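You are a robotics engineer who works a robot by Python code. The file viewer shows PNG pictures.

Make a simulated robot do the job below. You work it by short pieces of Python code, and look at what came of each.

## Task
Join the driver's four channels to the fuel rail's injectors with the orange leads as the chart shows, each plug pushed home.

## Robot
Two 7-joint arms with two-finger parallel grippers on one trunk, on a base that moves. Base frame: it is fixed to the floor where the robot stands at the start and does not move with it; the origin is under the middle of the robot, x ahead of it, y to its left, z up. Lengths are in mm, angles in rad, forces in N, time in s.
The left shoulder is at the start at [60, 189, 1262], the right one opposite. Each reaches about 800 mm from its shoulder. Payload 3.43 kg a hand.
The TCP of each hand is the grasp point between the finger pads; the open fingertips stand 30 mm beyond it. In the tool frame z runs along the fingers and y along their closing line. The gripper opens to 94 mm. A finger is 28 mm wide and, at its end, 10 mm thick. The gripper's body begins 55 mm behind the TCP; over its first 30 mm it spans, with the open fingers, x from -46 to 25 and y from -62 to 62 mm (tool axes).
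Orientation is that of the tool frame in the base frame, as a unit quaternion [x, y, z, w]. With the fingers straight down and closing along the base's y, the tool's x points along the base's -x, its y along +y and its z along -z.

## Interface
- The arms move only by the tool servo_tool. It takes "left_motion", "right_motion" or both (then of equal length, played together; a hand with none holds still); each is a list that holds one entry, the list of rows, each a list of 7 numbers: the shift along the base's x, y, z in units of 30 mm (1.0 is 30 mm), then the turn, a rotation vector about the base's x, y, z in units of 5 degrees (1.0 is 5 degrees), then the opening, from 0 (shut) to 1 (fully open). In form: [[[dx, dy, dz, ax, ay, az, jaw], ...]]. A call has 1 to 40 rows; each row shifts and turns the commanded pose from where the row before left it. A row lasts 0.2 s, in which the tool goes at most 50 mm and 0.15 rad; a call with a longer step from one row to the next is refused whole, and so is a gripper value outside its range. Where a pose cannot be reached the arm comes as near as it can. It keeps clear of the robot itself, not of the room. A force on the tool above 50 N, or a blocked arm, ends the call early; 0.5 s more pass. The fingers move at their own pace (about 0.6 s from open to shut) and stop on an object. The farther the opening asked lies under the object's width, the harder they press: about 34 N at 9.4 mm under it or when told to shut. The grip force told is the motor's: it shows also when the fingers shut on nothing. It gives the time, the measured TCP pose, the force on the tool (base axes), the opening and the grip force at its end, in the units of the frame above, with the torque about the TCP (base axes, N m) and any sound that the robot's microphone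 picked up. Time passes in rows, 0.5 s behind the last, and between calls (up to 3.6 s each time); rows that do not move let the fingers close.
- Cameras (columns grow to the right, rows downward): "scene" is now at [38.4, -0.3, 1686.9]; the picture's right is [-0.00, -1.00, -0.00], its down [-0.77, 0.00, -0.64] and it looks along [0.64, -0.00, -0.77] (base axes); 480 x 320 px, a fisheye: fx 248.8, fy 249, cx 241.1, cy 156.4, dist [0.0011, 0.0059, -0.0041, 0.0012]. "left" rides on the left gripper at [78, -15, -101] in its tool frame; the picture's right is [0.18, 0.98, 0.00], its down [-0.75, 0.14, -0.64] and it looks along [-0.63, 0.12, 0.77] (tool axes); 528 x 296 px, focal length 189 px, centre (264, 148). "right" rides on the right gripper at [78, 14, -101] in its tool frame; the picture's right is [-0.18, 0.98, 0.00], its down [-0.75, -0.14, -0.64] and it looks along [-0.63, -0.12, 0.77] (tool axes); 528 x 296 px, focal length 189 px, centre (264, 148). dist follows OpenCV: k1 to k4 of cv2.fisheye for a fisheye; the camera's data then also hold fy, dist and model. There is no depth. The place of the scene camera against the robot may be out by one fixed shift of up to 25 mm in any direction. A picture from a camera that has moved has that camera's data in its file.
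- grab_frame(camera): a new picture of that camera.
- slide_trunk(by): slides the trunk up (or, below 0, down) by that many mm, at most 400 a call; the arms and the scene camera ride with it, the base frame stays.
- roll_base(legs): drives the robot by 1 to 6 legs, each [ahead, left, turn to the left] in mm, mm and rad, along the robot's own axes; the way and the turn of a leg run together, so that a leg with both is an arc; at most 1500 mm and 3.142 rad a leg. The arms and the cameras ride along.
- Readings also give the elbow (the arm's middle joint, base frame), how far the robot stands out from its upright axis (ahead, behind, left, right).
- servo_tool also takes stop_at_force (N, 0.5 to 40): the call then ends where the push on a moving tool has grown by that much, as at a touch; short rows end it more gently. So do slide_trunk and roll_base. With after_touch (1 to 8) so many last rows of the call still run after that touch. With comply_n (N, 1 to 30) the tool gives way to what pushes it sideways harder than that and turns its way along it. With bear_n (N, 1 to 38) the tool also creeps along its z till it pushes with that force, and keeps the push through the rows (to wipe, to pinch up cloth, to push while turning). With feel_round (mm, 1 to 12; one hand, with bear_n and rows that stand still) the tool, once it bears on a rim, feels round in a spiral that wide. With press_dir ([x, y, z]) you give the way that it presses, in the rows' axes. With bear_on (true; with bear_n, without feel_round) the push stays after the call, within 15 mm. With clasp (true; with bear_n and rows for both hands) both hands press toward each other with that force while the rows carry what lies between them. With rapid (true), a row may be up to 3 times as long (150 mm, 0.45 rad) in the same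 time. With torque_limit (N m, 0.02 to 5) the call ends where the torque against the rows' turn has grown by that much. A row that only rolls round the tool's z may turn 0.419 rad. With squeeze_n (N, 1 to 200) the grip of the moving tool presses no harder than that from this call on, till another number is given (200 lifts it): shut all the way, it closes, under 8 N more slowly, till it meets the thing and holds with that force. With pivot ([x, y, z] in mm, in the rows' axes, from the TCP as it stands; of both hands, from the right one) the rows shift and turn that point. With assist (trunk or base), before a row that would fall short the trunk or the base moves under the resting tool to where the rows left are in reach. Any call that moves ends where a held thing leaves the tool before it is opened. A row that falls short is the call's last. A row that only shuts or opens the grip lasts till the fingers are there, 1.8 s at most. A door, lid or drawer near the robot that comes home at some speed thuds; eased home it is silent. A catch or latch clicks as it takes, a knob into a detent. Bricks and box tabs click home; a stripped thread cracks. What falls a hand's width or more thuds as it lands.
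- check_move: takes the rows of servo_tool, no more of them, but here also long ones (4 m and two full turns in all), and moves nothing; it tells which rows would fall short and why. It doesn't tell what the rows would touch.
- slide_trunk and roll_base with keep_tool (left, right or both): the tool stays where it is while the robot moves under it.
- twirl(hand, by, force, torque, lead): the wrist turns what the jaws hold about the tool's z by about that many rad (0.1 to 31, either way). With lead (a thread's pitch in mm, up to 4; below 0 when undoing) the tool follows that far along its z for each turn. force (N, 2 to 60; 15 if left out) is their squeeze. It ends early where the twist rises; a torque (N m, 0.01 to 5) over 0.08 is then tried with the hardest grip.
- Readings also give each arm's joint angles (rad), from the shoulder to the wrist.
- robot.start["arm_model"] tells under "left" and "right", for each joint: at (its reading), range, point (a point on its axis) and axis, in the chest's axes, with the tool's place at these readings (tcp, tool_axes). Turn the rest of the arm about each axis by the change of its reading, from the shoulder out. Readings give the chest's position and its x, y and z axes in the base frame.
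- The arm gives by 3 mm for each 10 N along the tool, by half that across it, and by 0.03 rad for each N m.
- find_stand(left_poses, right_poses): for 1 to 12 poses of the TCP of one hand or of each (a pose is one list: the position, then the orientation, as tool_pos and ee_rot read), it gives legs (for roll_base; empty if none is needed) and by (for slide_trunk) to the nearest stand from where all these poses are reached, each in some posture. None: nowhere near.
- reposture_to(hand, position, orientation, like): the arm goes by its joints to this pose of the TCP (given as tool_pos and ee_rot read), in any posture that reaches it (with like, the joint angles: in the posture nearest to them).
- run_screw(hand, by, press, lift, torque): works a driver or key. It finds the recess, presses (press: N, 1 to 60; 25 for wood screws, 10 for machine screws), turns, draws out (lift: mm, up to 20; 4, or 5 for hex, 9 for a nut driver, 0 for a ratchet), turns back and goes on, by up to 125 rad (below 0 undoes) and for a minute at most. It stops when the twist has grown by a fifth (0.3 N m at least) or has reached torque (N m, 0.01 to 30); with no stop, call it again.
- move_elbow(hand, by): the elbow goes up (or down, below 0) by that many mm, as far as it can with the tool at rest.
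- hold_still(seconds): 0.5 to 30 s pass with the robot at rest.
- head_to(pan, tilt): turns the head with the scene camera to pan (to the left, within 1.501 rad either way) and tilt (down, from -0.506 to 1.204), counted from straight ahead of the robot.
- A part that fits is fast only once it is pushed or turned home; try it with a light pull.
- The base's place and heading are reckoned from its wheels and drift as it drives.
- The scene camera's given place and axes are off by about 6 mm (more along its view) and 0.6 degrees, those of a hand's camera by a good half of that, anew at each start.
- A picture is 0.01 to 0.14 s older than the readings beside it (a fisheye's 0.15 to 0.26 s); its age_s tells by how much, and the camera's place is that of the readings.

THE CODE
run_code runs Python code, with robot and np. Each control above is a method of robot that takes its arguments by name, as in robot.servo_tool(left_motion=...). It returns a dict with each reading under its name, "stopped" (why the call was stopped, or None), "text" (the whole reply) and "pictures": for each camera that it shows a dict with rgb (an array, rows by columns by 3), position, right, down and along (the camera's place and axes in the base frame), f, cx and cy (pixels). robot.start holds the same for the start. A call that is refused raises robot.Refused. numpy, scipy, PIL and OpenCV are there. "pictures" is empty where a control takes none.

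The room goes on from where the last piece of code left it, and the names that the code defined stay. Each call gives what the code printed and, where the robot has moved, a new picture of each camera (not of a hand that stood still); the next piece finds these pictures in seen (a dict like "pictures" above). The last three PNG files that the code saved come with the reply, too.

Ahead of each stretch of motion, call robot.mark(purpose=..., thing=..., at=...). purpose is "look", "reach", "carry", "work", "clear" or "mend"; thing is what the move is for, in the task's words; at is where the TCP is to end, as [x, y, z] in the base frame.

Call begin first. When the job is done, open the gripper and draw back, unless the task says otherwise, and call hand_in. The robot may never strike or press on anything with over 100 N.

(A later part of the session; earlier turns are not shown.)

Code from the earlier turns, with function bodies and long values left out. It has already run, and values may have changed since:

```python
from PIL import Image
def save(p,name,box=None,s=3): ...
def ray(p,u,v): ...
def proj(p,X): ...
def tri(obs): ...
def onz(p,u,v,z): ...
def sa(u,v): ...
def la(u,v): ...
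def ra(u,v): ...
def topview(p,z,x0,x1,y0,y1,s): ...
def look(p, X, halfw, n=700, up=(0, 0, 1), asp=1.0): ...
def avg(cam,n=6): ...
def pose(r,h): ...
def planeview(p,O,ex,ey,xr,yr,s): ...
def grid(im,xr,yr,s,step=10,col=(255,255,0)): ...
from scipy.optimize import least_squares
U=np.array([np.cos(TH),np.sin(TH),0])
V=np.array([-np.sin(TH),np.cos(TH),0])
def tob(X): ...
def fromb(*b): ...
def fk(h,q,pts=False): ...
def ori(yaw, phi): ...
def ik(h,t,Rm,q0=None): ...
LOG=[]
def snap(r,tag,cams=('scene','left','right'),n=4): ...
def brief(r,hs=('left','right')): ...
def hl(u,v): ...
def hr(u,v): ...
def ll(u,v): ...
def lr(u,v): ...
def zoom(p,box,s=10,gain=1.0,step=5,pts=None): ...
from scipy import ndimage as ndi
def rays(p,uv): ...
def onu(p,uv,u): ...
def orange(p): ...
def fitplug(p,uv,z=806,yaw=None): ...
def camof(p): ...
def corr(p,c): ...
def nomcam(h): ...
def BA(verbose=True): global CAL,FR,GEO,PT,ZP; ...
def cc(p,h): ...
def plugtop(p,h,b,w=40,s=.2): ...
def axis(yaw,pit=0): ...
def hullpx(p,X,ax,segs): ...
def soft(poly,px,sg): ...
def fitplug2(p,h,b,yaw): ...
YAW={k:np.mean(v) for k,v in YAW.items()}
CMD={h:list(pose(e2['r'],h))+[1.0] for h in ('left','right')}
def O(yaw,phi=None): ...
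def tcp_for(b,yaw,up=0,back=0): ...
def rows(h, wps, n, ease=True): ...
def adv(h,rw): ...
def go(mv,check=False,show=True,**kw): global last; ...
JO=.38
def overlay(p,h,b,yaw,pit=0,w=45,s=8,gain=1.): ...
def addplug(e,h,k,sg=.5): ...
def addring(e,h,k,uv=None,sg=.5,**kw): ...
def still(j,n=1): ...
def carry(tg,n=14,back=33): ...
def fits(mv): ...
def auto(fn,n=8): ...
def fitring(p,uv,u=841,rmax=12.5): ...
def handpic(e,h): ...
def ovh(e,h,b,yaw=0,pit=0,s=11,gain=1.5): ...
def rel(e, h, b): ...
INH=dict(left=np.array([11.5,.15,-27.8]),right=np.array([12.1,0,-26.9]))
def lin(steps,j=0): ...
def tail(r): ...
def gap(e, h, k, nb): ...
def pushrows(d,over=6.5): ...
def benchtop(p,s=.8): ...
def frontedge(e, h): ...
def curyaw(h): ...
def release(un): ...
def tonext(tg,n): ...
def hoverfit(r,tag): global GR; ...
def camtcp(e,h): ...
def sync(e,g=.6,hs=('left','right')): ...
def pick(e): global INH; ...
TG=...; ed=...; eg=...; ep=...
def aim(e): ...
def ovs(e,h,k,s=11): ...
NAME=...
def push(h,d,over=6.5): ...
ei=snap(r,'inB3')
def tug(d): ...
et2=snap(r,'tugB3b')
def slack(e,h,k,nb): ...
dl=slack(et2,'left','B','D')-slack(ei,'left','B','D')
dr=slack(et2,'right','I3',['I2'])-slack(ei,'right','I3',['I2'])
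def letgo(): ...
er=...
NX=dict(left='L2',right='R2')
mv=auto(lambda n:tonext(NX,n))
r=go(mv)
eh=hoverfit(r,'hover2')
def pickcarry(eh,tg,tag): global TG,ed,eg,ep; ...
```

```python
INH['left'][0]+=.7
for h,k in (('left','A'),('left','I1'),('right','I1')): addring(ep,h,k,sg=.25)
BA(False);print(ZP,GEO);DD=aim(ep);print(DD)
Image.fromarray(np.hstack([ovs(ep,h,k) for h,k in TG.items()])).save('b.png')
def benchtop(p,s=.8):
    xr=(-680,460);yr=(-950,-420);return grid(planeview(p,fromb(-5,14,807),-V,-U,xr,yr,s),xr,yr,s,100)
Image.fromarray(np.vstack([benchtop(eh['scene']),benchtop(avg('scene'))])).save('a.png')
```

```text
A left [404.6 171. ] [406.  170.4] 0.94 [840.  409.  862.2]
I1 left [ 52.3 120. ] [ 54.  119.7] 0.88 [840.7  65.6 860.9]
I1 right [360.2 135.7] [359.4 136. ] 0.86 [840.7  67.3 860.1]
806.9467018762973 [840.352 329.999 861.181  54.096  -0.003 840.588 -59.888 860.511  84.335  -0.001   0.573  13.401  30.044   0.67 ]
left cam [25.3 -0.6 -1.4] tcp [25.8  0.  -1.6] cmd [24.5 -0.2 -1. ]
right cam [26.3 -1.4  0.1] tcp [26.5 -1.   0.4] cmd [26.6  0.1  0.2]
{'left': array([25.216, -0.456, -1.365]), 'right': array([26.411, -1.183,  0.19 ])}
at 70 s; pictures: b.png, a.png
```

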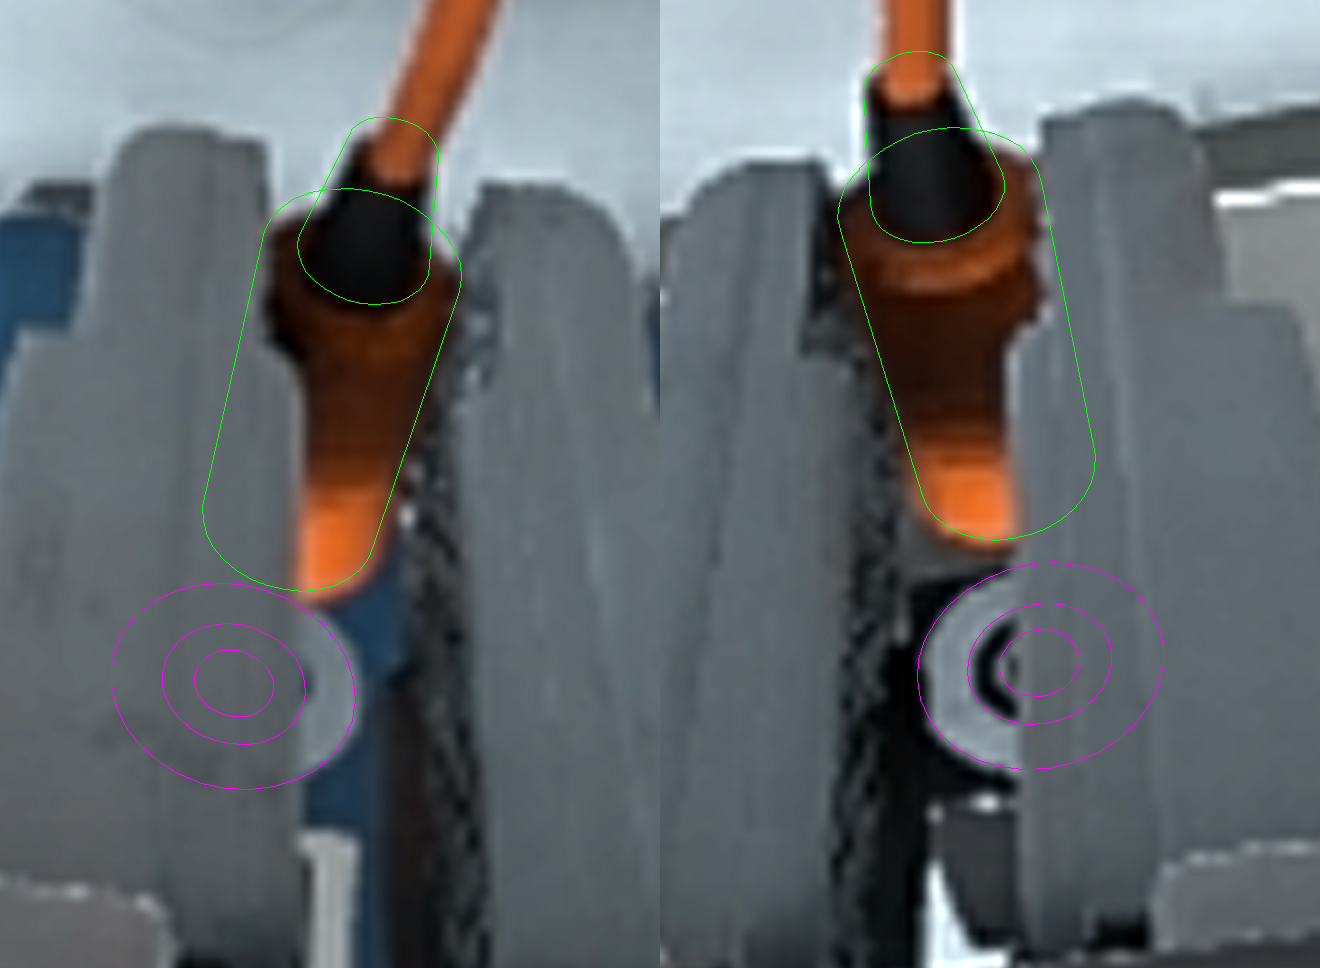

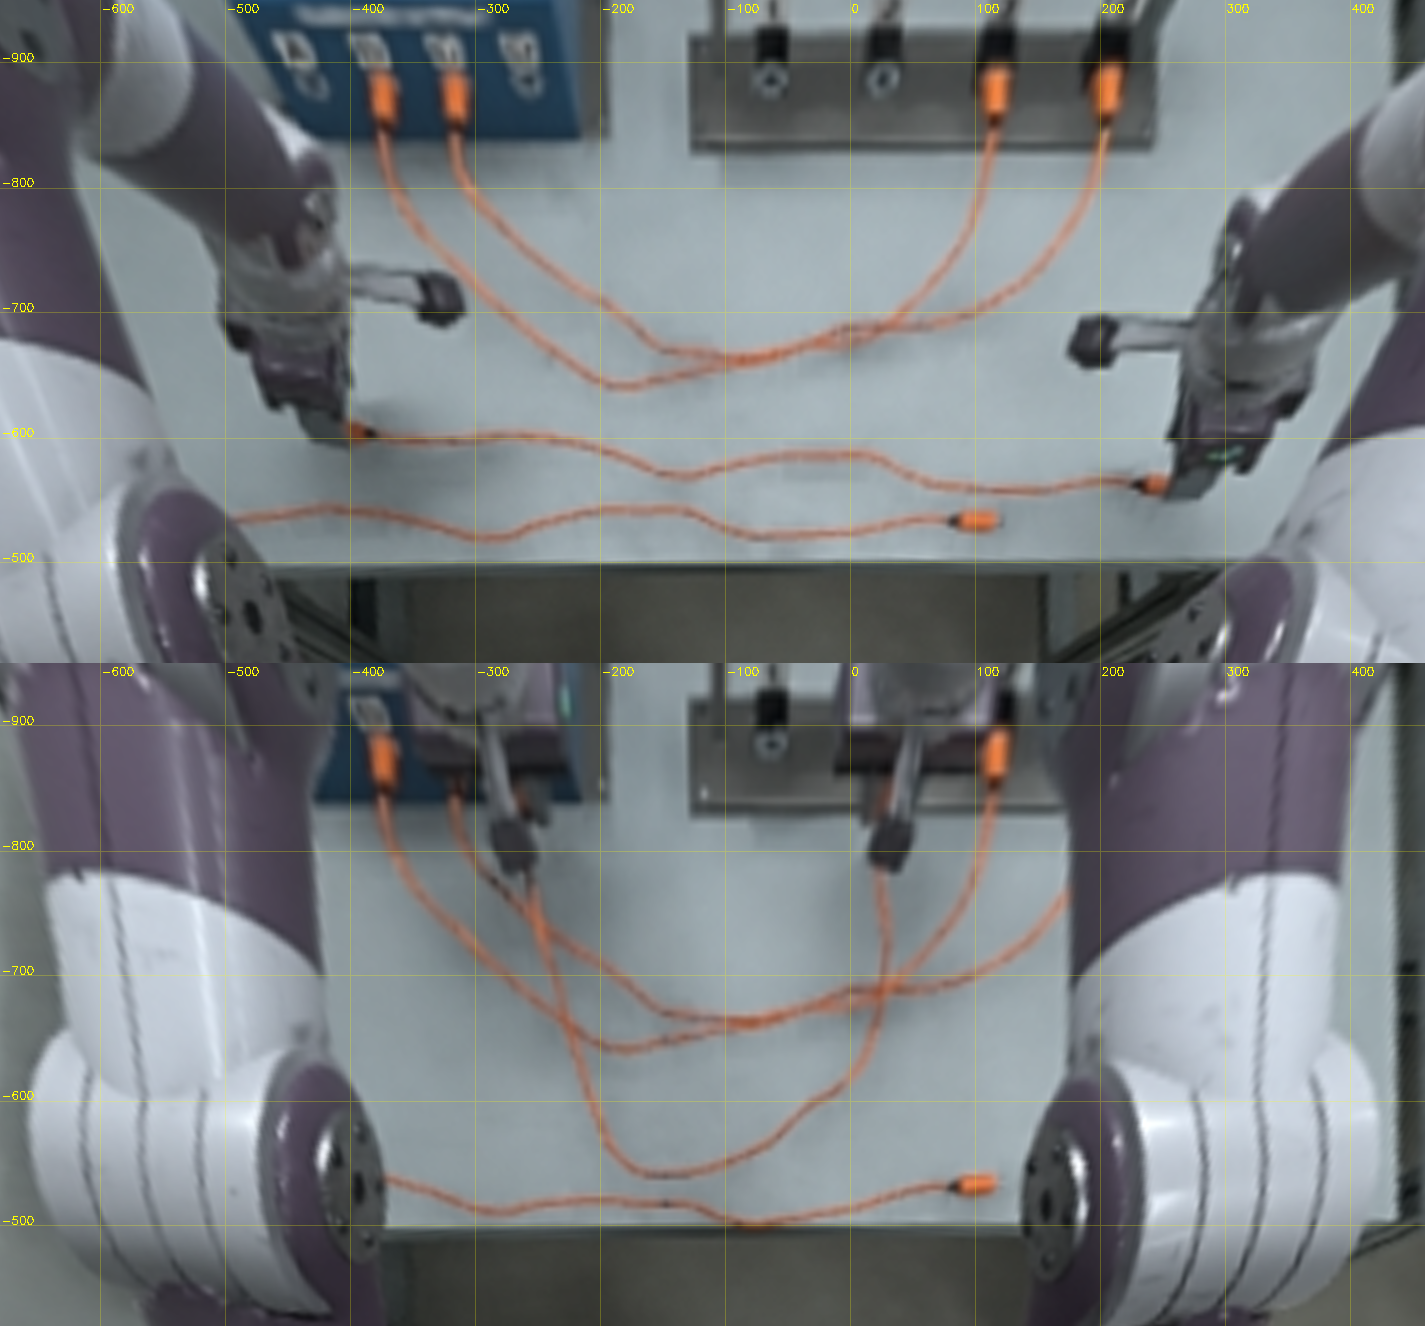

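```python
sync(ep,.8)
r=push('left',[25.2,-.2,-1.2])
if r.get('heard')=='snap': r=push('right',[26.4,-.9,.3])
ei=snap(r,'inD2');brief(r)
print(frontedge(ei,'left'),gap(ei,'left','D','A'));print(frontedge(ei,'right'),gap(ei,'right','I2',['I1']))
Image.fromarray(np.hstack([ovs(ei,h,k) for h,k in TG.items()])).save('a.png')
```

```text
sync left [-0.8 -0.4  0.7]
  sync right [ 0.2  1.4 -0. ]
left expected seat u 813.4
  left meas-cmd [-5.7  0.1 -1.1] [-0.04  0.87  0.08]
t 73.8 stopped None {'heard': 'snap'}
  left uvz [814.2 248.5 887. ] yaw 0.1 phi 14.1 F [-16.6   0.1   2.6] w 13.4 34.3 q [-0.1   0.91  0.07  1.32 -0.05  0.6   0.15]
right expected seat u 815.7
  right meas-cmd [-5.5  0.8  1.5] [-0.2   0.6  -0.07]
t 77.4 stopped None {'heard': 'snap'}
  right uvz [816.7 -16.8 889.7] yaw -0.0 phi 14.4 F [-7.6 -0.2  0.2] w 13.4 33.2 q [-0.12  0.85  0.22  1.18 -0.05  0.64  0.15]
t 77.4 stopped None {'heard': 'snap'}
  left uvz [814.2 248.5 887. ] yaw 0.1 phi 14.4 F [-14.7   0.3   1.7] w 13.4 33.7 q [-0.1   0.91  0.07  1.32 -0.05  0.6   0.15]
  right uvz [816.7 -16.8 889.7] yaw -0.0 phi 14.4 F [-7.6 -0.2  0.2] w 13.4 33.2 q [-0.12  0.85  0.22  1.18 -0.05  0.64  0.15]
[26.5 27.5 33.2] [('A', [-0.59, 0.2], 0.91)]
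[24.3 24.7 24.5] [('I1', [-0.56, 0.05], 0.86)]
at 77 s; pictures: scene, right, left, a.png
```

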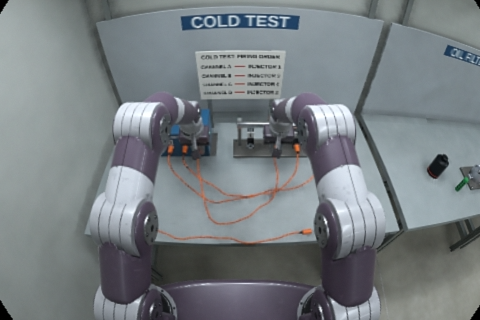

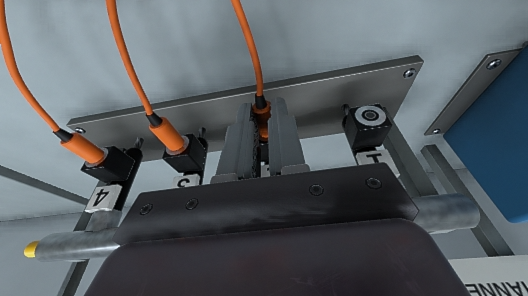

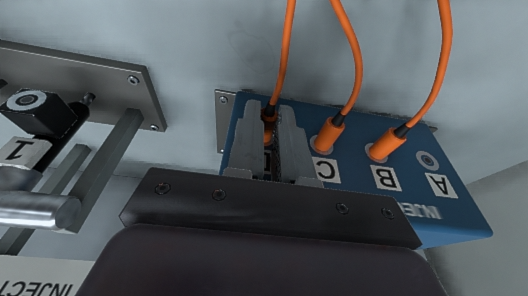

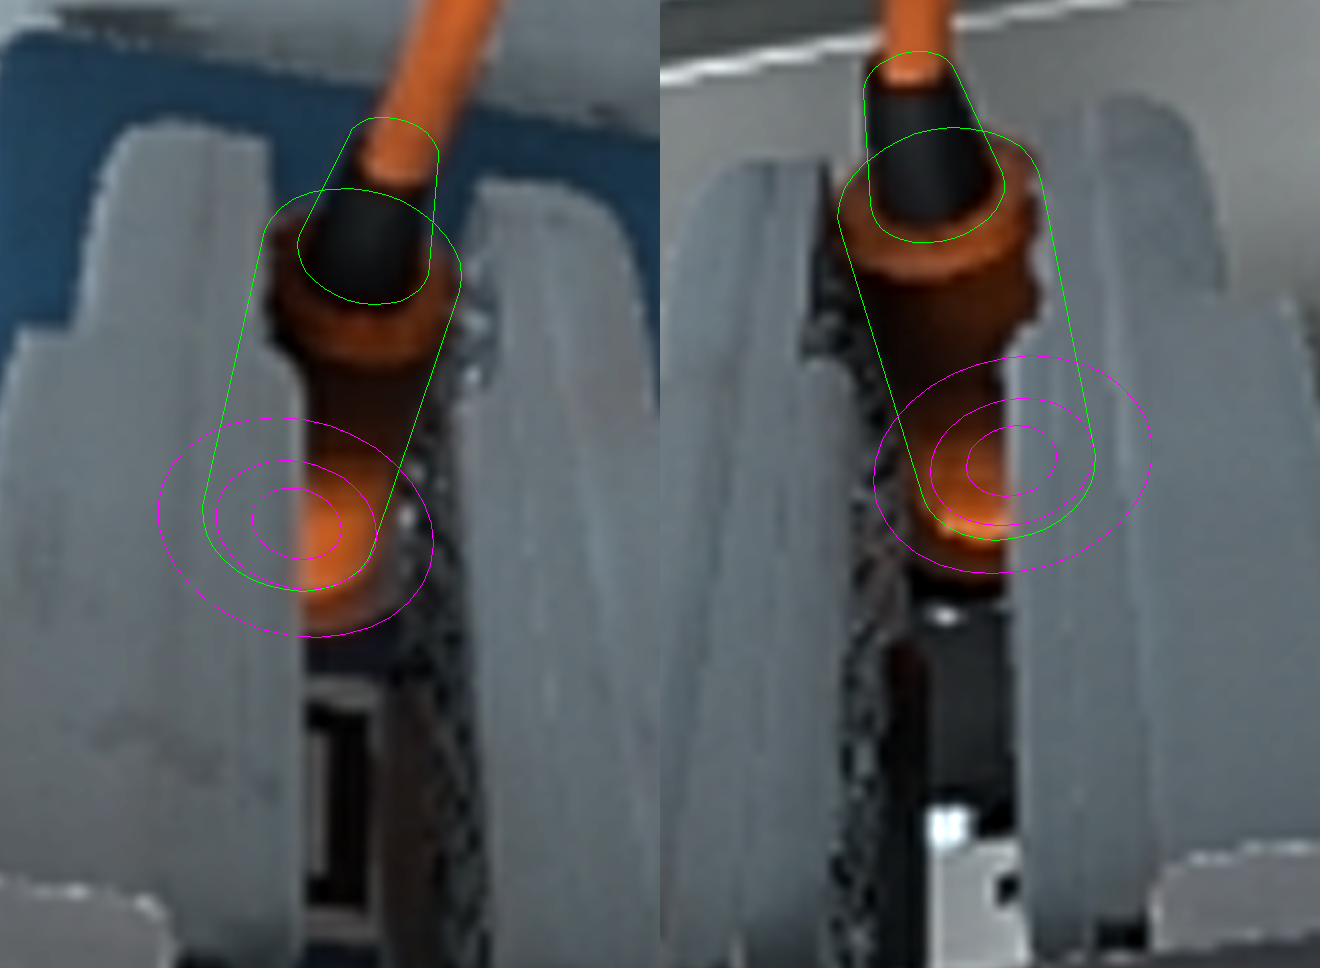

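```python
r=tug(dict(left=8.5,right=6.1));et=snap(r,'tugD2')
dl=slack(et,'left','D','A')-slack(ei,'left','D','A');dr=slack(et,'right','I2',['I1'])-slack(ei,'right','I2',['I1']);print(dl,dr)
if max(dl,dr)<.55:
    r=letgo();er=snap(r,'relD2')
    Image.fromarray(np.hstack([ovs(er,h,k) for h,k in TG.items()])).save('a.png')
    sync(er,.5);NX=dict(left='L1',right='R1');mv=auto(lambda n:tonext(NX,n));go(mv,check=True)
```

```text
left meas-cmd [ 2.   1.4 -1.6] [-0.14 -0.56  0.14]
  right meas-cmd [0.3 0.8 1.1] [-0.06 -0.19 -0.05]
t 78.5 stopped None {}
  left uvz [813.4 249.8 886.5] yaw 0.2 phi 15.6 F [ 5.3 -0.7  1. ] w 13.4 33.3 q [-0.11  0.87  0.09  1.37 -0.06  0.54  0.16]
  right uvz [816.3 -16.7 889.3] yaw -0.0 phi 15.2 F [ 2.2 -0.9 -0.4] w 13.4 33.4 q [-0.12  0.82  0.24  1.22 -0.06  0.59  0.16]
0.03999999999999915 0.370000000000001
  left meas-cmd [ 1.8  1.4 -1.6] [-0.03 -0.54  0.16]
  right meas-cmd [-1.5 -0.1 -0.5] [-0.06 -0.19 -0.05]
t 80.5 stopped None {}
  left uvz [813.3 249.7 886.5] yaw 0.2 phi 15.5 F [ 0.4 -0.2 -0.6] w 35.4 0.0 q [-0.11  0.88  0.08  1.36 -0.05  0.55  0.15]
  right uvz [814.5 -17.7 887.7] yaw -0.0 phi 15.2 F [ 0.5 -0.8 -0.5] w 35.3 0.0 q [-0.12  0.82  0.24  1.23 -0.06  0.59  0.16]
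  sync left [ 1.8  0.5 -1.3]
  sync right [-1.  -0.4 -0.1]
rows 23
every row is in reach
at 81 s; pictures: scene, right, left, a.png
```

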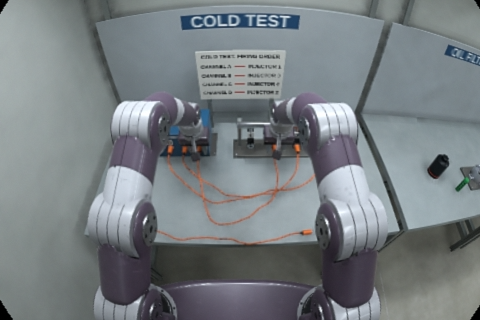

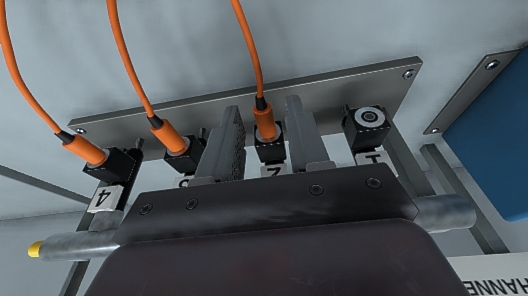

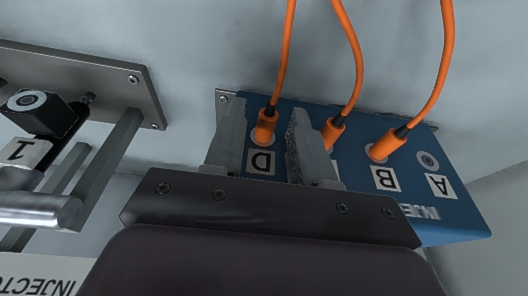

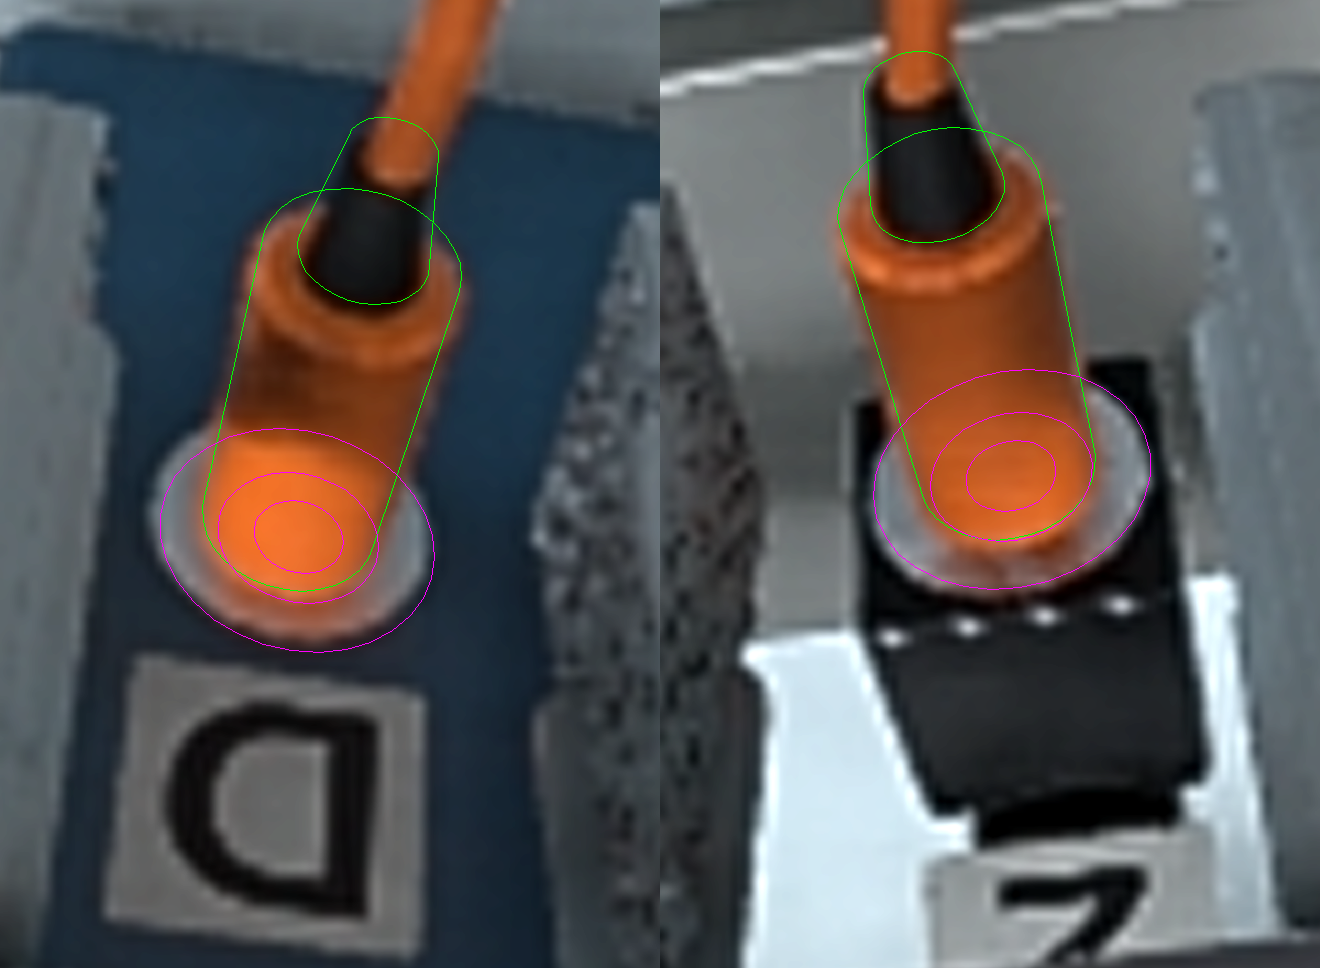

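```python
robot.mark(purpose='reach',thing='both plugs of the last orange lead',at=tcp_for(PT['L1'],YAW['L1']).tolist())
r=go(mv);eh=hoverfit(r,'hover1')
Image.fromarray(benchtop(eh['scene'])).save('b.png')
```

```text
left meas-cmd [-0.1  0.7 -0.6] [ 0.03 -0.36 -0.19]
  right meas-cmd [-0.6 -0.7 -1.2] [-0.23  0.13  0.23]
t 86.3 stopped None {}
  left uvz [537.3 550.1 873.2] yaw 88.9 phi 15.0 F [-0.3 -0.3 -0.6] w 35.4 0.1 q [ 0.63  0.31  0.57  1.86 -0.74  0.31  1.62]
  right uvz [530.4 -90.9 872.6] yaw -90.8 phi 15.2 F [-0.2  0.8  0.1] w 35.3 0.1 q [-0.14  0.03  0.84  1.94 -0.63  0.45  2.31]
L1 [538.7 559.3 806.9] 89.6 0.12 prior [537.6 560.  806.9] 89.0 in cmd frame [538.6 560.  807.7]
R1 [ 530.3 -101.5  806.9] -85.3 0.09 prior [ 530.8 -100.9  806.9] -91.1 in cmd frame [ 530.3 -100.1  806.4]
at 86 s; pictures: scene, right, left, a.png, b.png
```

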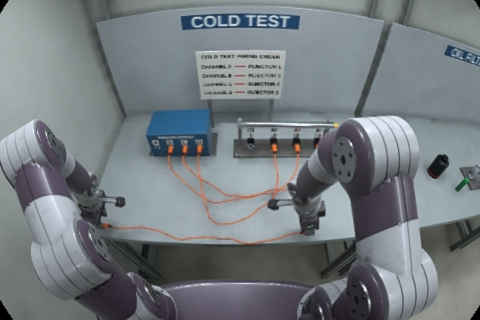

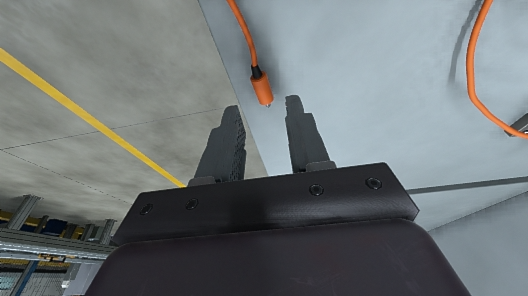

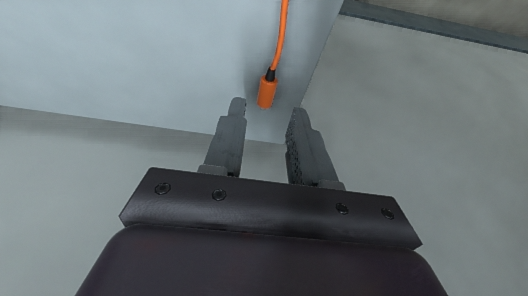

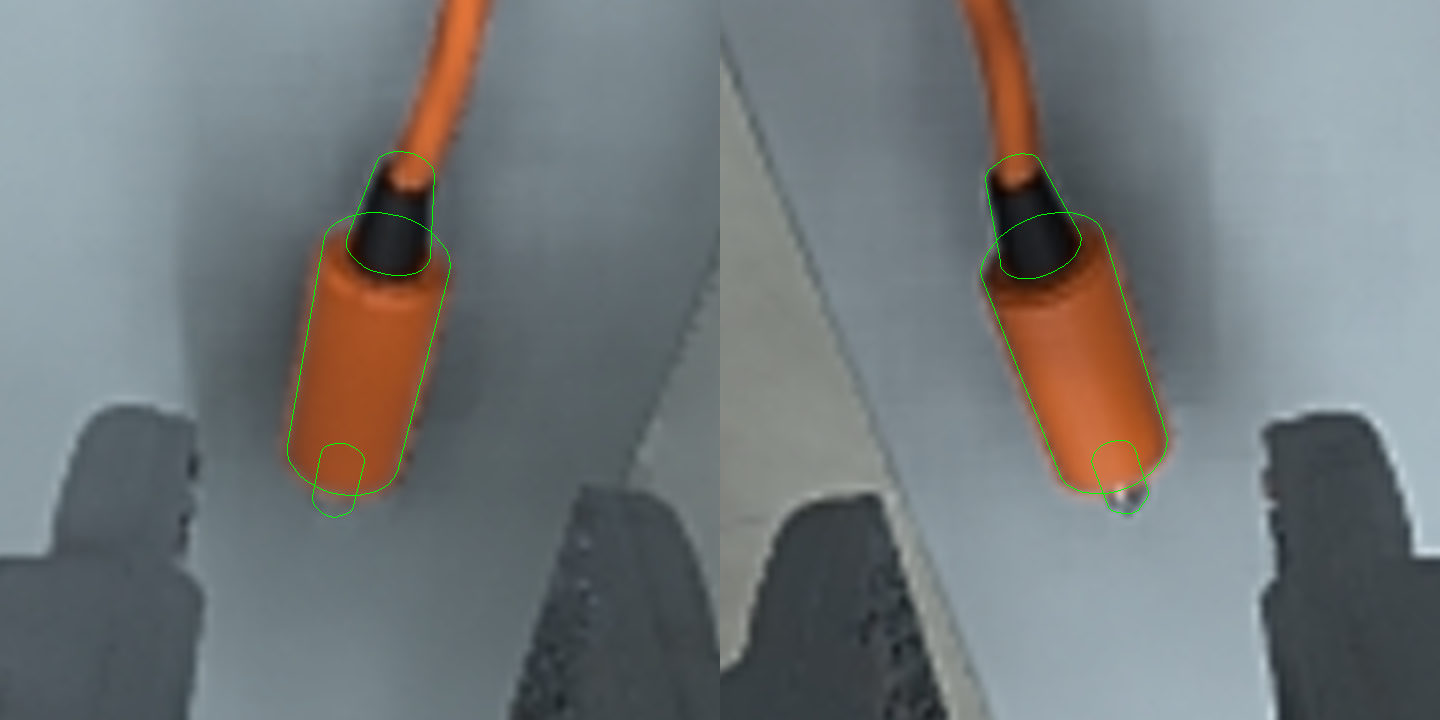

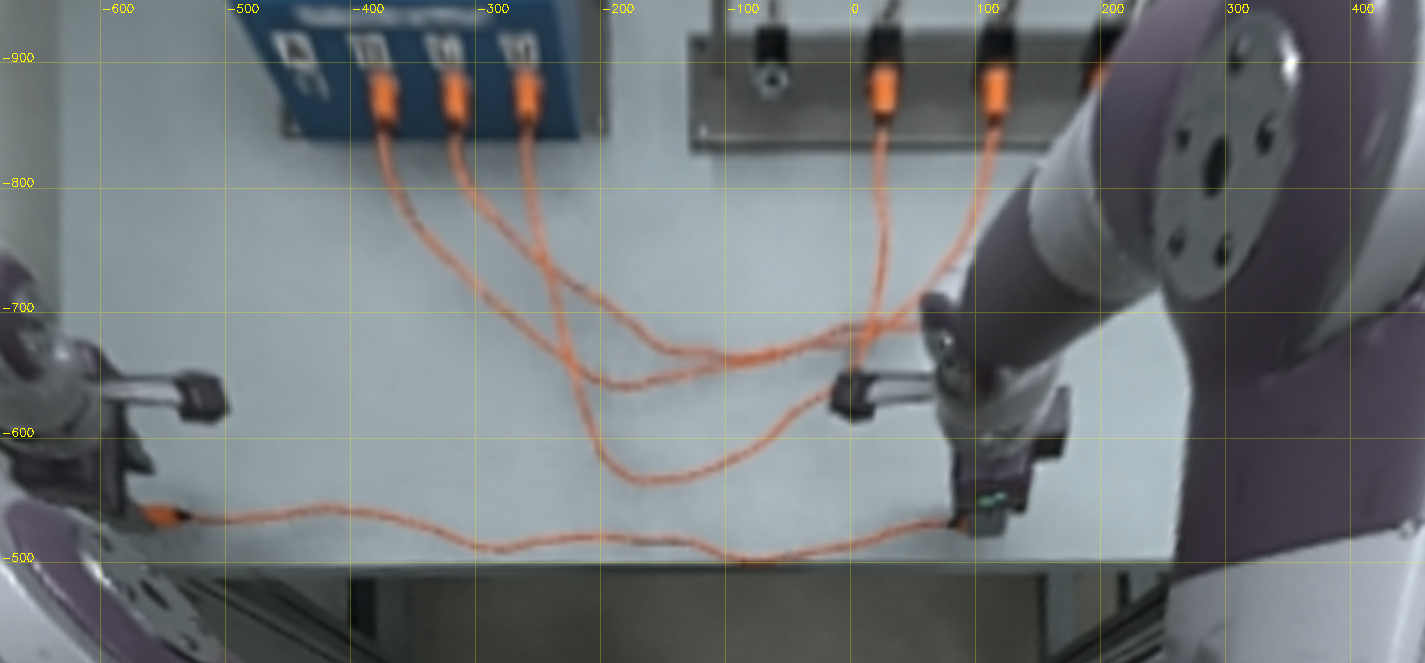

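```python
YAW['R1']=-85.8
def carry(tg,n=14,back=33):
    mv={}
    for h,k in tg.items():
        t0=tob(CMD[h][0]);y0=curyaw(h)
        t1=tob(tcp_for(PT[k]-[15,0,0],0,up=.2,back=back))
        m1=t0+(t1-t0)*[.17,.08,0];m1[2]=t0[2]+34
        m2=t0+(t1-t0)*[.70,.70,0];m2[2]=t1[2]+16
        mv[h]=rows(h,[(.2,fromb(m1),O(y0*.88),0),(.68,fromb(m2),O(y0*.32),0),(1,fromb(t1),O(0),0)],n)
    return mv
pickcarry(eh,dict(left='A',right='I1'),'preA1')
```

```text
sync left [-0.2  0.2 -0.6]
  sync right [-0.2 -1.  -0.3]
  left meas-cmd [-0.5 -0.5 -2.2] [-0.18 -0.15  0.13]
  right meas-cmd [ 1.   0.2 -0.9] [-0.17 -0.08  0.03]
t 88.4 stopped None {}
  left uvz [537.5 548.2 831.7] yaw 89.5 phi 14.8 F [1.4 0.5 0. ] w 35.4 0.0 q [ 0.62  0.34  0.74  1.73 -0.88  0.27  1.8 ]
  right uvz [530.7 -90.1 833. ] yaw -85.5 phi 15.2 F [ 0.3  0.3 -0.9] w 35.3 0.0 q [-0.15  0.06  1.01  1.83 -0.82  0.36  2.43]
  sync left [-0.8 -1.7 -1.6]
  sync right [0.4 0.5 0.1]
L1 in hand [ 10.9  -0.5 -26.2] dyaw 0.4
R1 in hand [  9.9  -0.3 -27. ] dyaw 0.3
  left meas-cmd [-0.2  0.9  1.3] [-0.21  0.01  0.15]
  right meas-cmd [ 0.7 -0.3 -0.7] [-0.17 -0.08  0.03]
t 89.0 stopped None {}
  left uvz [537.5 548.9 834.4] yaw 89.4 phi 14.8 F [0.1 0.3 0.9] w 13.4 34.3 q [ 0.62  0.34  0.73  1.74 -0.88  0.27  1.79]
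  right uvz [530.6 -90.3 833.3] yaw -85.5 phi 15.2 F [ 0.5 -0.5 -0.1] w 13.2 34.3 q [-0.15  0.06  1.01  1.83 -0.82  0.36  2.42]
rows 20
  left meas-cmd [ 0.2 -0.8  1.8] [-0.23  0.13 -0.08]
  right meas-cmd [ 1.2 -0.2  1.3] [-0.03 -0.06  0.41]
t 93.7 stopped None {}
  left uvz [788.7 410.4 890.1] yaw -0.0 phi 14.9 F [-1.4  0.1 -1. ] w 13.2 34.0 q [ 0.23  0.82  0.13  1.41  0.12  0.53 -0.32]
  right uvz [790.   66.4 888.9] yaw 0.4 phi 15.1 F [-1.1 -0.4 -0.1] w 13.2 33.3 q [-0.29  0.78  0.27  1.25 -0.13  0.59  0.38]
at 94 s; pictures: scene, right, left, a.png, b.png
```

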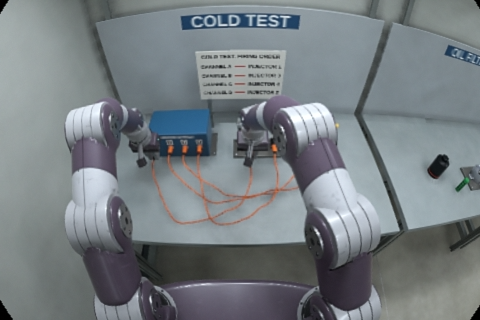

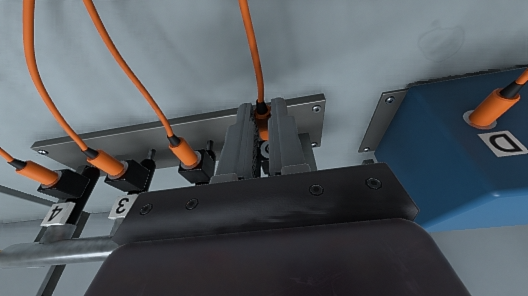

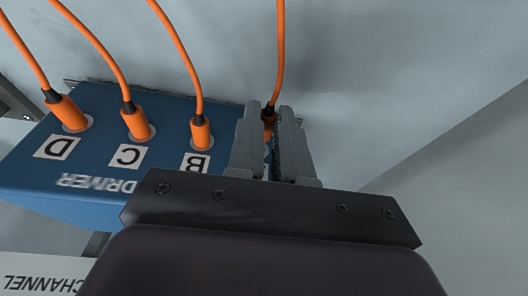

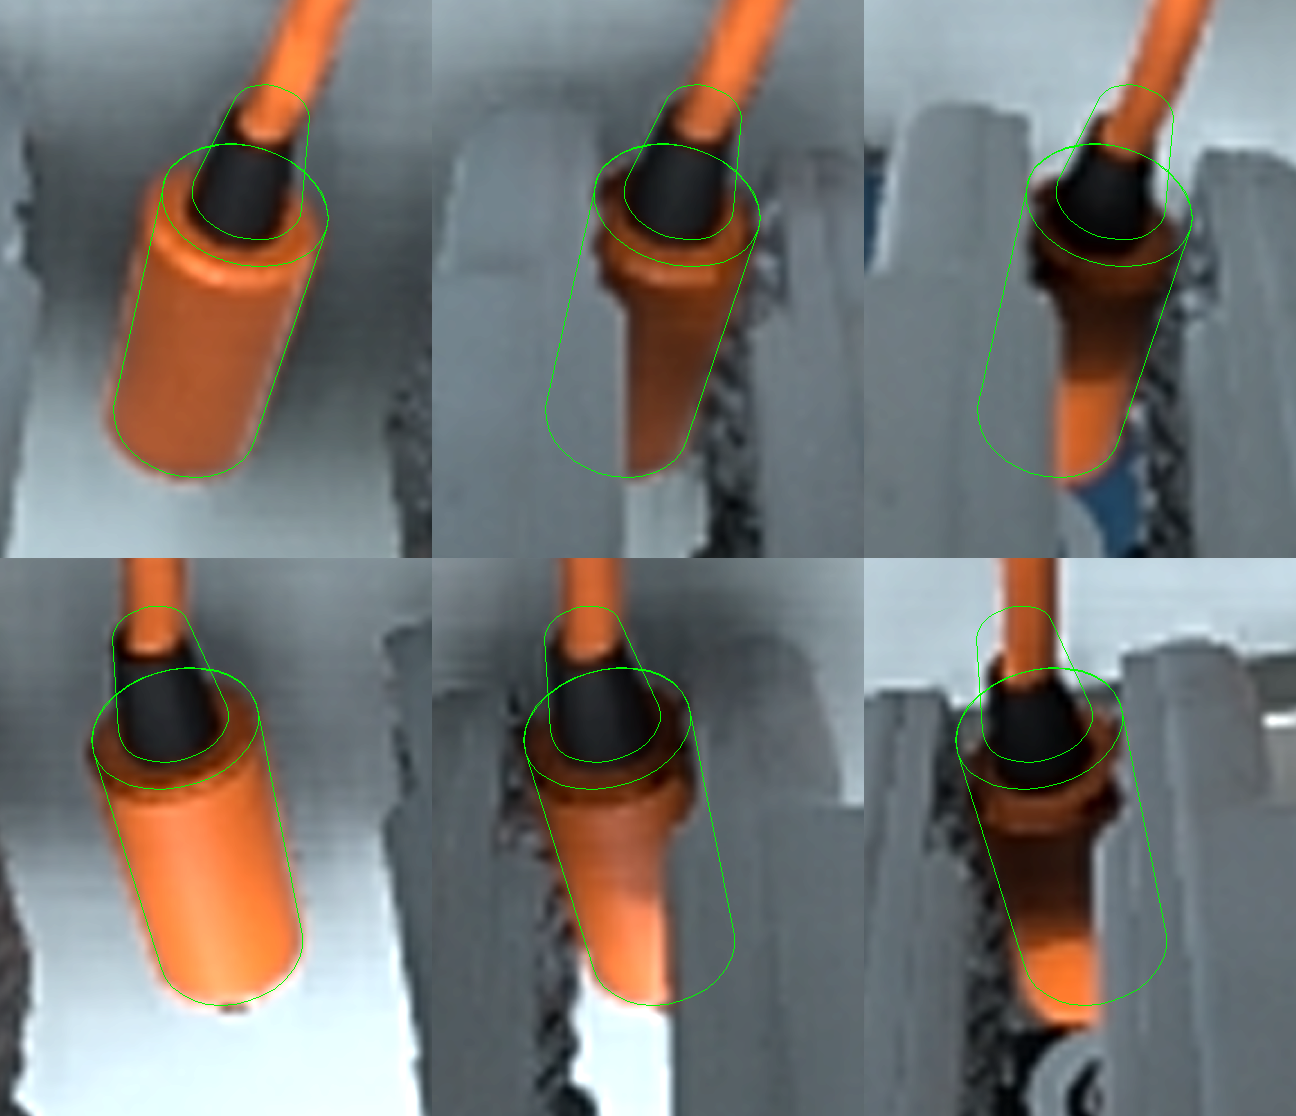

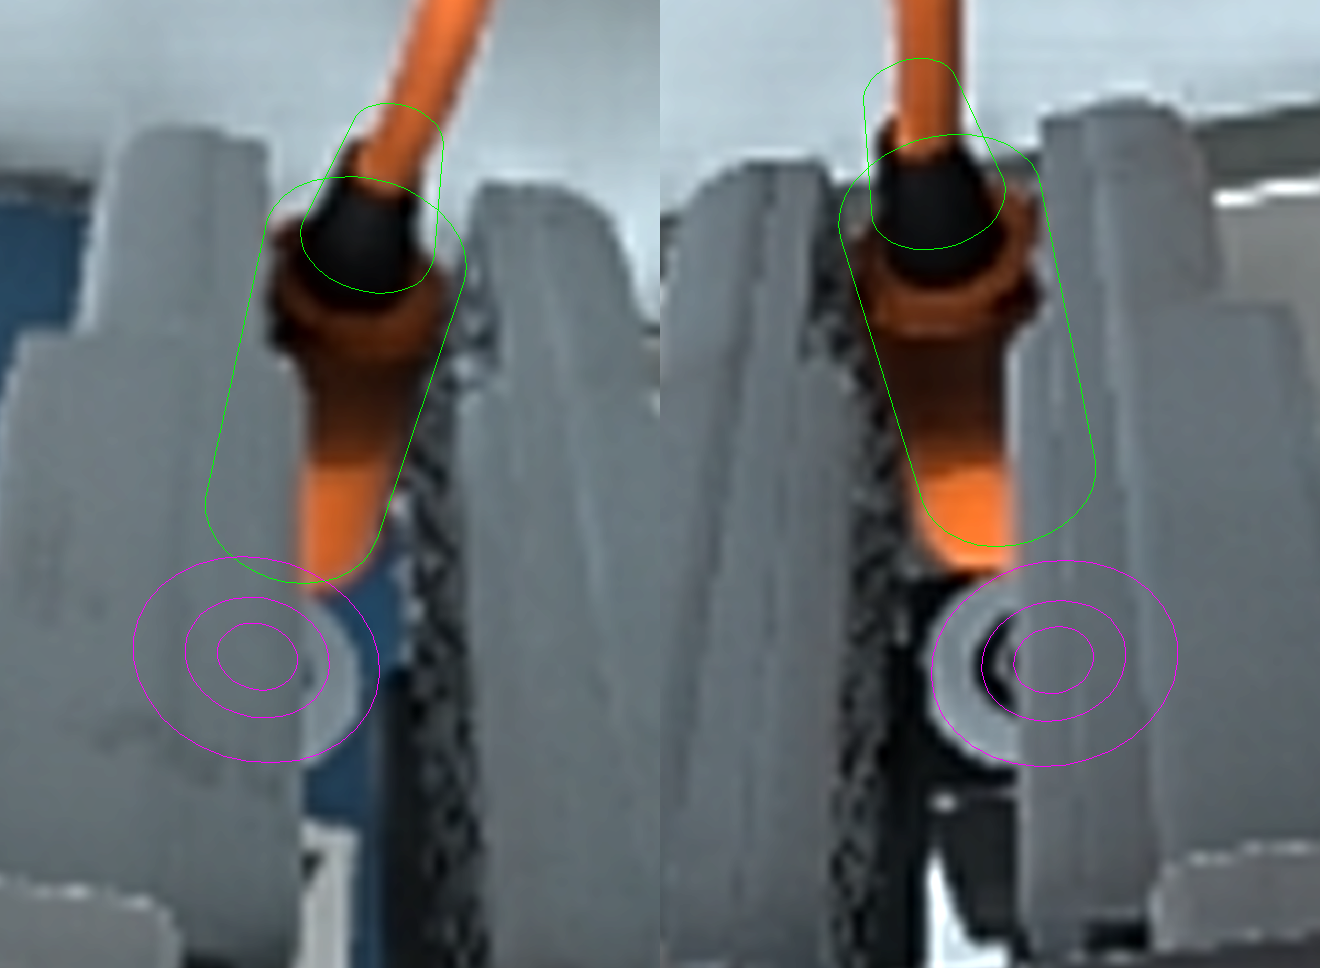

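```python
INH['left'][:]=[12.0,.1,-26.5];INH['right'][0]=12.6
print(aim(ep));sync(ep,.7)
r=push('left',[24.8,-.1,-1.2])
if r.get('heard')=='snap': r=push('right',[23.2,-.7,-.4])
ei=snap(r,'inA1');brief(r)
print(frontedge(ei,'left'),frontedge(ei,'right'))
Image.fromarray(np.hstack([ovs(ei,h,k) for h,k in TG.items()])).save('a.png')
```

```text
left cam [22.3  0.9 -2.4] tcp [24.4  0.7 -2.4] cmd [24.6 -0.1 -0.6]
right cam [23.6 -0.1 -0.7] tcp [22.8  0.2 -1.4] cmd [24.   0.  -0.1]
{'left': array([23.419,  0.739, -1.966]), 'right': array([23.524, -0.038, -0.692])}
  sync left [ 1.1 -0.6  1.7]
  sync right [ 0.9 -0.1  1.2]
left expected seat u 814.1
  left meas-cmd [-8.1  0.8  0.5] [-0.23  1.3   0.06]
t 98.0 stopped stopped in row 17 (left hand): the force on the tool changed by as much as was asked; the commanded pose now lies on the row's line, as far along as the tool got {'heard': 'snap'}
  left uvz [812.5 411.4 888.8] yaw 0.1 phi 13.7 F [-4.4  0.8  3.6] w 13.4 34.1 q [ 0.22  0.92  0.08  1.27  0.08  0.65 -0.27]
right expected seat u 812.7
  right meas-cmd [-6.8 -0.3 -0.2] [-0.15  1.33  0.32]
t 101.8 stopped stopped in row 17 (right hand): the force on the tool changed by as much as was asked; the commanded pose now lies on the row's line, as far along as the tool got {'heard': 'snap'}
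  right uvz [812.4  65.6 887.8] yaw 0.4 phi 13.7 F [-4.2  1.1  1.7] w 13.5 33.9 q [-0.28  0.89  0.21  1.12 -0.1   0.69  0.34]
t 101.8 stopped stopped in row 17 (right hand): the force on the tool changed by as much as was asked; the commanded pose now lies on the row's line, as far along as the tool got {'heard': 'snap'}
  left uvz [812.4 411.5 888.8] yaw 0.1 phi 13.8 F [-1.4  1.4  2.9] w 13.4 33.7 q [ 0.22  0.92  0.08  1.27  0.09  0.64 -0.27]
  right uvz [812.4  65.6 887.8] yaw 0.4 phi 13.7 F [-4.2  1.1  1.7] w 13.5 33.9 q [-0.28  0.89  0.21  1.12 -0.1   0.69  0.34]
[26.1 26.8 33.2] [31.  30.9 30.9]
at 102 s; pictures: scene, right, left, a.png
```

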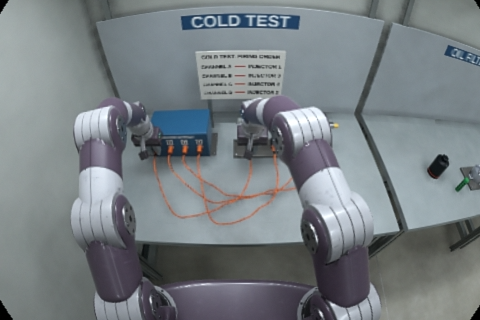

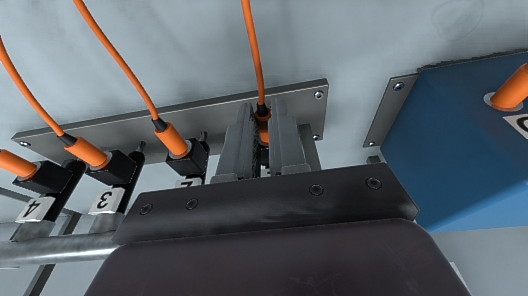

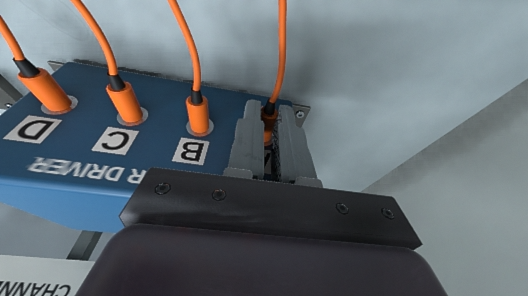

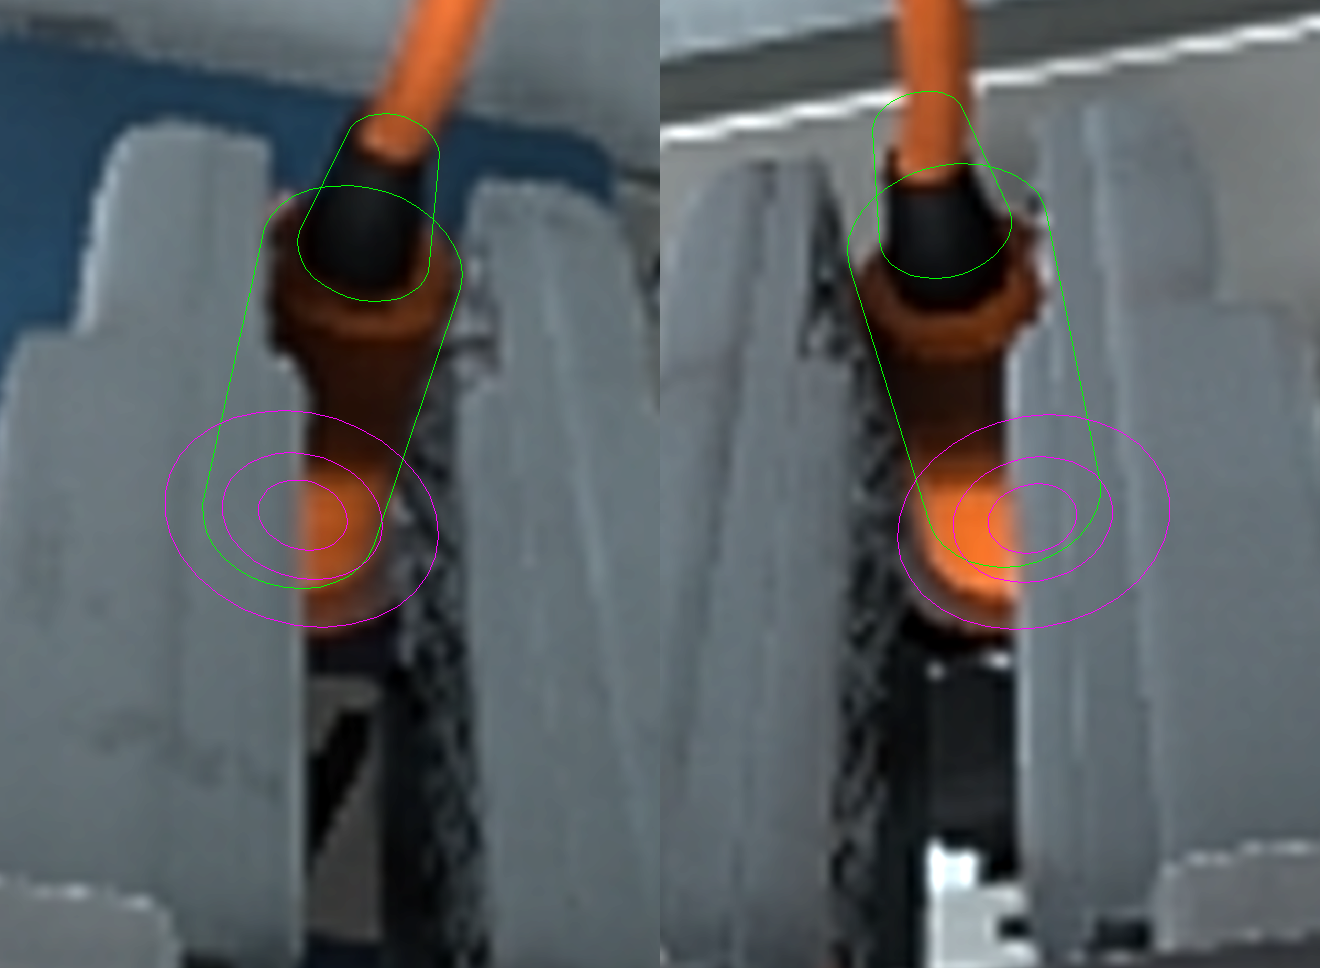

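```python
def profile(e,h,lat,w,fs,ch=None):
    q=handpic(e,h);a=np.asarray(e[h]['rgb'],float);a=a.mean(2) if ch is None else a[...,ch]
    return np.mean([ndi.map_coordinates(a,proj(q,np.array([fromb(f,l,w) for f in fs]))[:,::-1].T,order=3) for l in lat],0)
def labeledge(e,side):
    fs=np.arange(21,34,.1);y=profile(e,'left',side*54+np.r_[-10:-6,7:11],-27+15,fs);return fs[np.argmax(ndi.gaussian_filter1d(y,6,order=1))]
def plugedge(e,h):
    s=1 if h=='left' else -1;fs=np.arange(21,32.5 if h=='left' else 35,.1)
    y=np.mean([profile(e,h,[s*7*np.sin(a)],-27+7*np.cos(a),fs,0) for a in np.radians([14,20,26])],0);return fs[np.argmin(ndi.gaussian_filter1d(y,6,order=1))]
for e in LOG:
    if e['tag'] in ('inC','inC2','pullC','pull4','repress','repress2','inB3','tugB3b','inD2','tugD2','inA1'):
        a,b=labeledge(e,1 if 'D2' in e['tag'] else -1),plugedge(e,'left');print(e['tag'],round(a,1),round(b,1),round(a-b,1))
import matplotlib;matplotlib.use('Agg')
```

```text
inC 26.2 25.9 0.3
inC2 24.9 25.8 -0.9
pullC 25.3 25.9 -0.6
pull4 27.6 27.5 0.1
repress 26.2 27.0 -0.8
repress2 24.9 25.9 -1.0
inB3 27.0 27.5 -0.5
tugB3b 27.6 28.1 -0.5
inD2 26.6 27.9 -1.3
tugD2 27.0 28.1 -1.1
inA1 26.4 27.3 -0.9
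Traceback (most recent call last):
  File "code45", line 13, in <module>
    import matplotlib;matplotlib.use('Agg')
    ^^^^^^^^^^^^^^^^^
ModuleNotFoundError: No module named 'matplotlib'
at 102 s; pictures: none, as the robot has not moved
```

```python
def blockedge(e):
    # bright top edge of the neighbouring plate/block as a fixed reference: image registration near the plug
    return None
def shift(e0,e1,h,box):
    x0,y0,x1,y1=box;a=np.asarray(e0[h]['rgb'],float).mean(2);b=np.asarray(e1[h]['rgb'],float).mean(2)
    Y,X=np.mgrid[y0:y1,x0:x1];A=a[Y,X];A=(A-A.mean())/A.std()
    def f(d):
        Bq=ndi.map_coordinates(b,[Y+d[1],X+d[0]],order=3);return (((Bq-Bq.mean())/Bq.std())-A).ravel()
    return least_squares(f,[.01,.01],diff_step=None).x.round(2)
r=tug(dict(left=2.2,right=3.0));et=snap(r,'tugA1')
print('left',labeledge(et,-1)-plugedge(et,'left'),'plug',shift(ei,et,'left',(264,100,276,119)),'scene',shift(ei,et,'left',(172,118,215,166)))
print('right plug',shift(ei,et,'right',(255,101,268,120)),'scene',shift(ei,et,'right',(160,125,208,176)),shift(ei,et,'right',(300,80,330,140)))
Image.fromarray(np.hstack([ovs(et,h,k) for h,k in TG.items()])).save('a.png')
```

```text
left meas-cmd [ 1.8  0.1 -0.2] [ 0.16 -0.32  0.13]
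  right meas-cmd [ 2.8  0.  -0.2] [ 0.08 -0.46 -0.01]
t 102.9 stopped None {}
  left uvz [812.2 411.5 888.6] yaw 0.2 phi 14.0 F [1.8 0.1 4.1] w 13.4 33.9 q [ 0.22  0.91  0.08  1.28  0.09  0.63 -0.28]
  right uvz [812.2  65.6 887.6] yaw 0.3 phi 14.1 F [3.8 0.4 1.1] w 13.5 33.8 q [-0.28  0.87  0.22  1.14 -0.1   0.68  0.34]
left -0.6000000000000085 plug [-0.01 -0.04] scene [-0.01  0.2 ]
right plug [ 0.01 -0.02] scene [0.   0.08] [-0.05 -0.26]
at 103 s; pictures: scene, a.png
```

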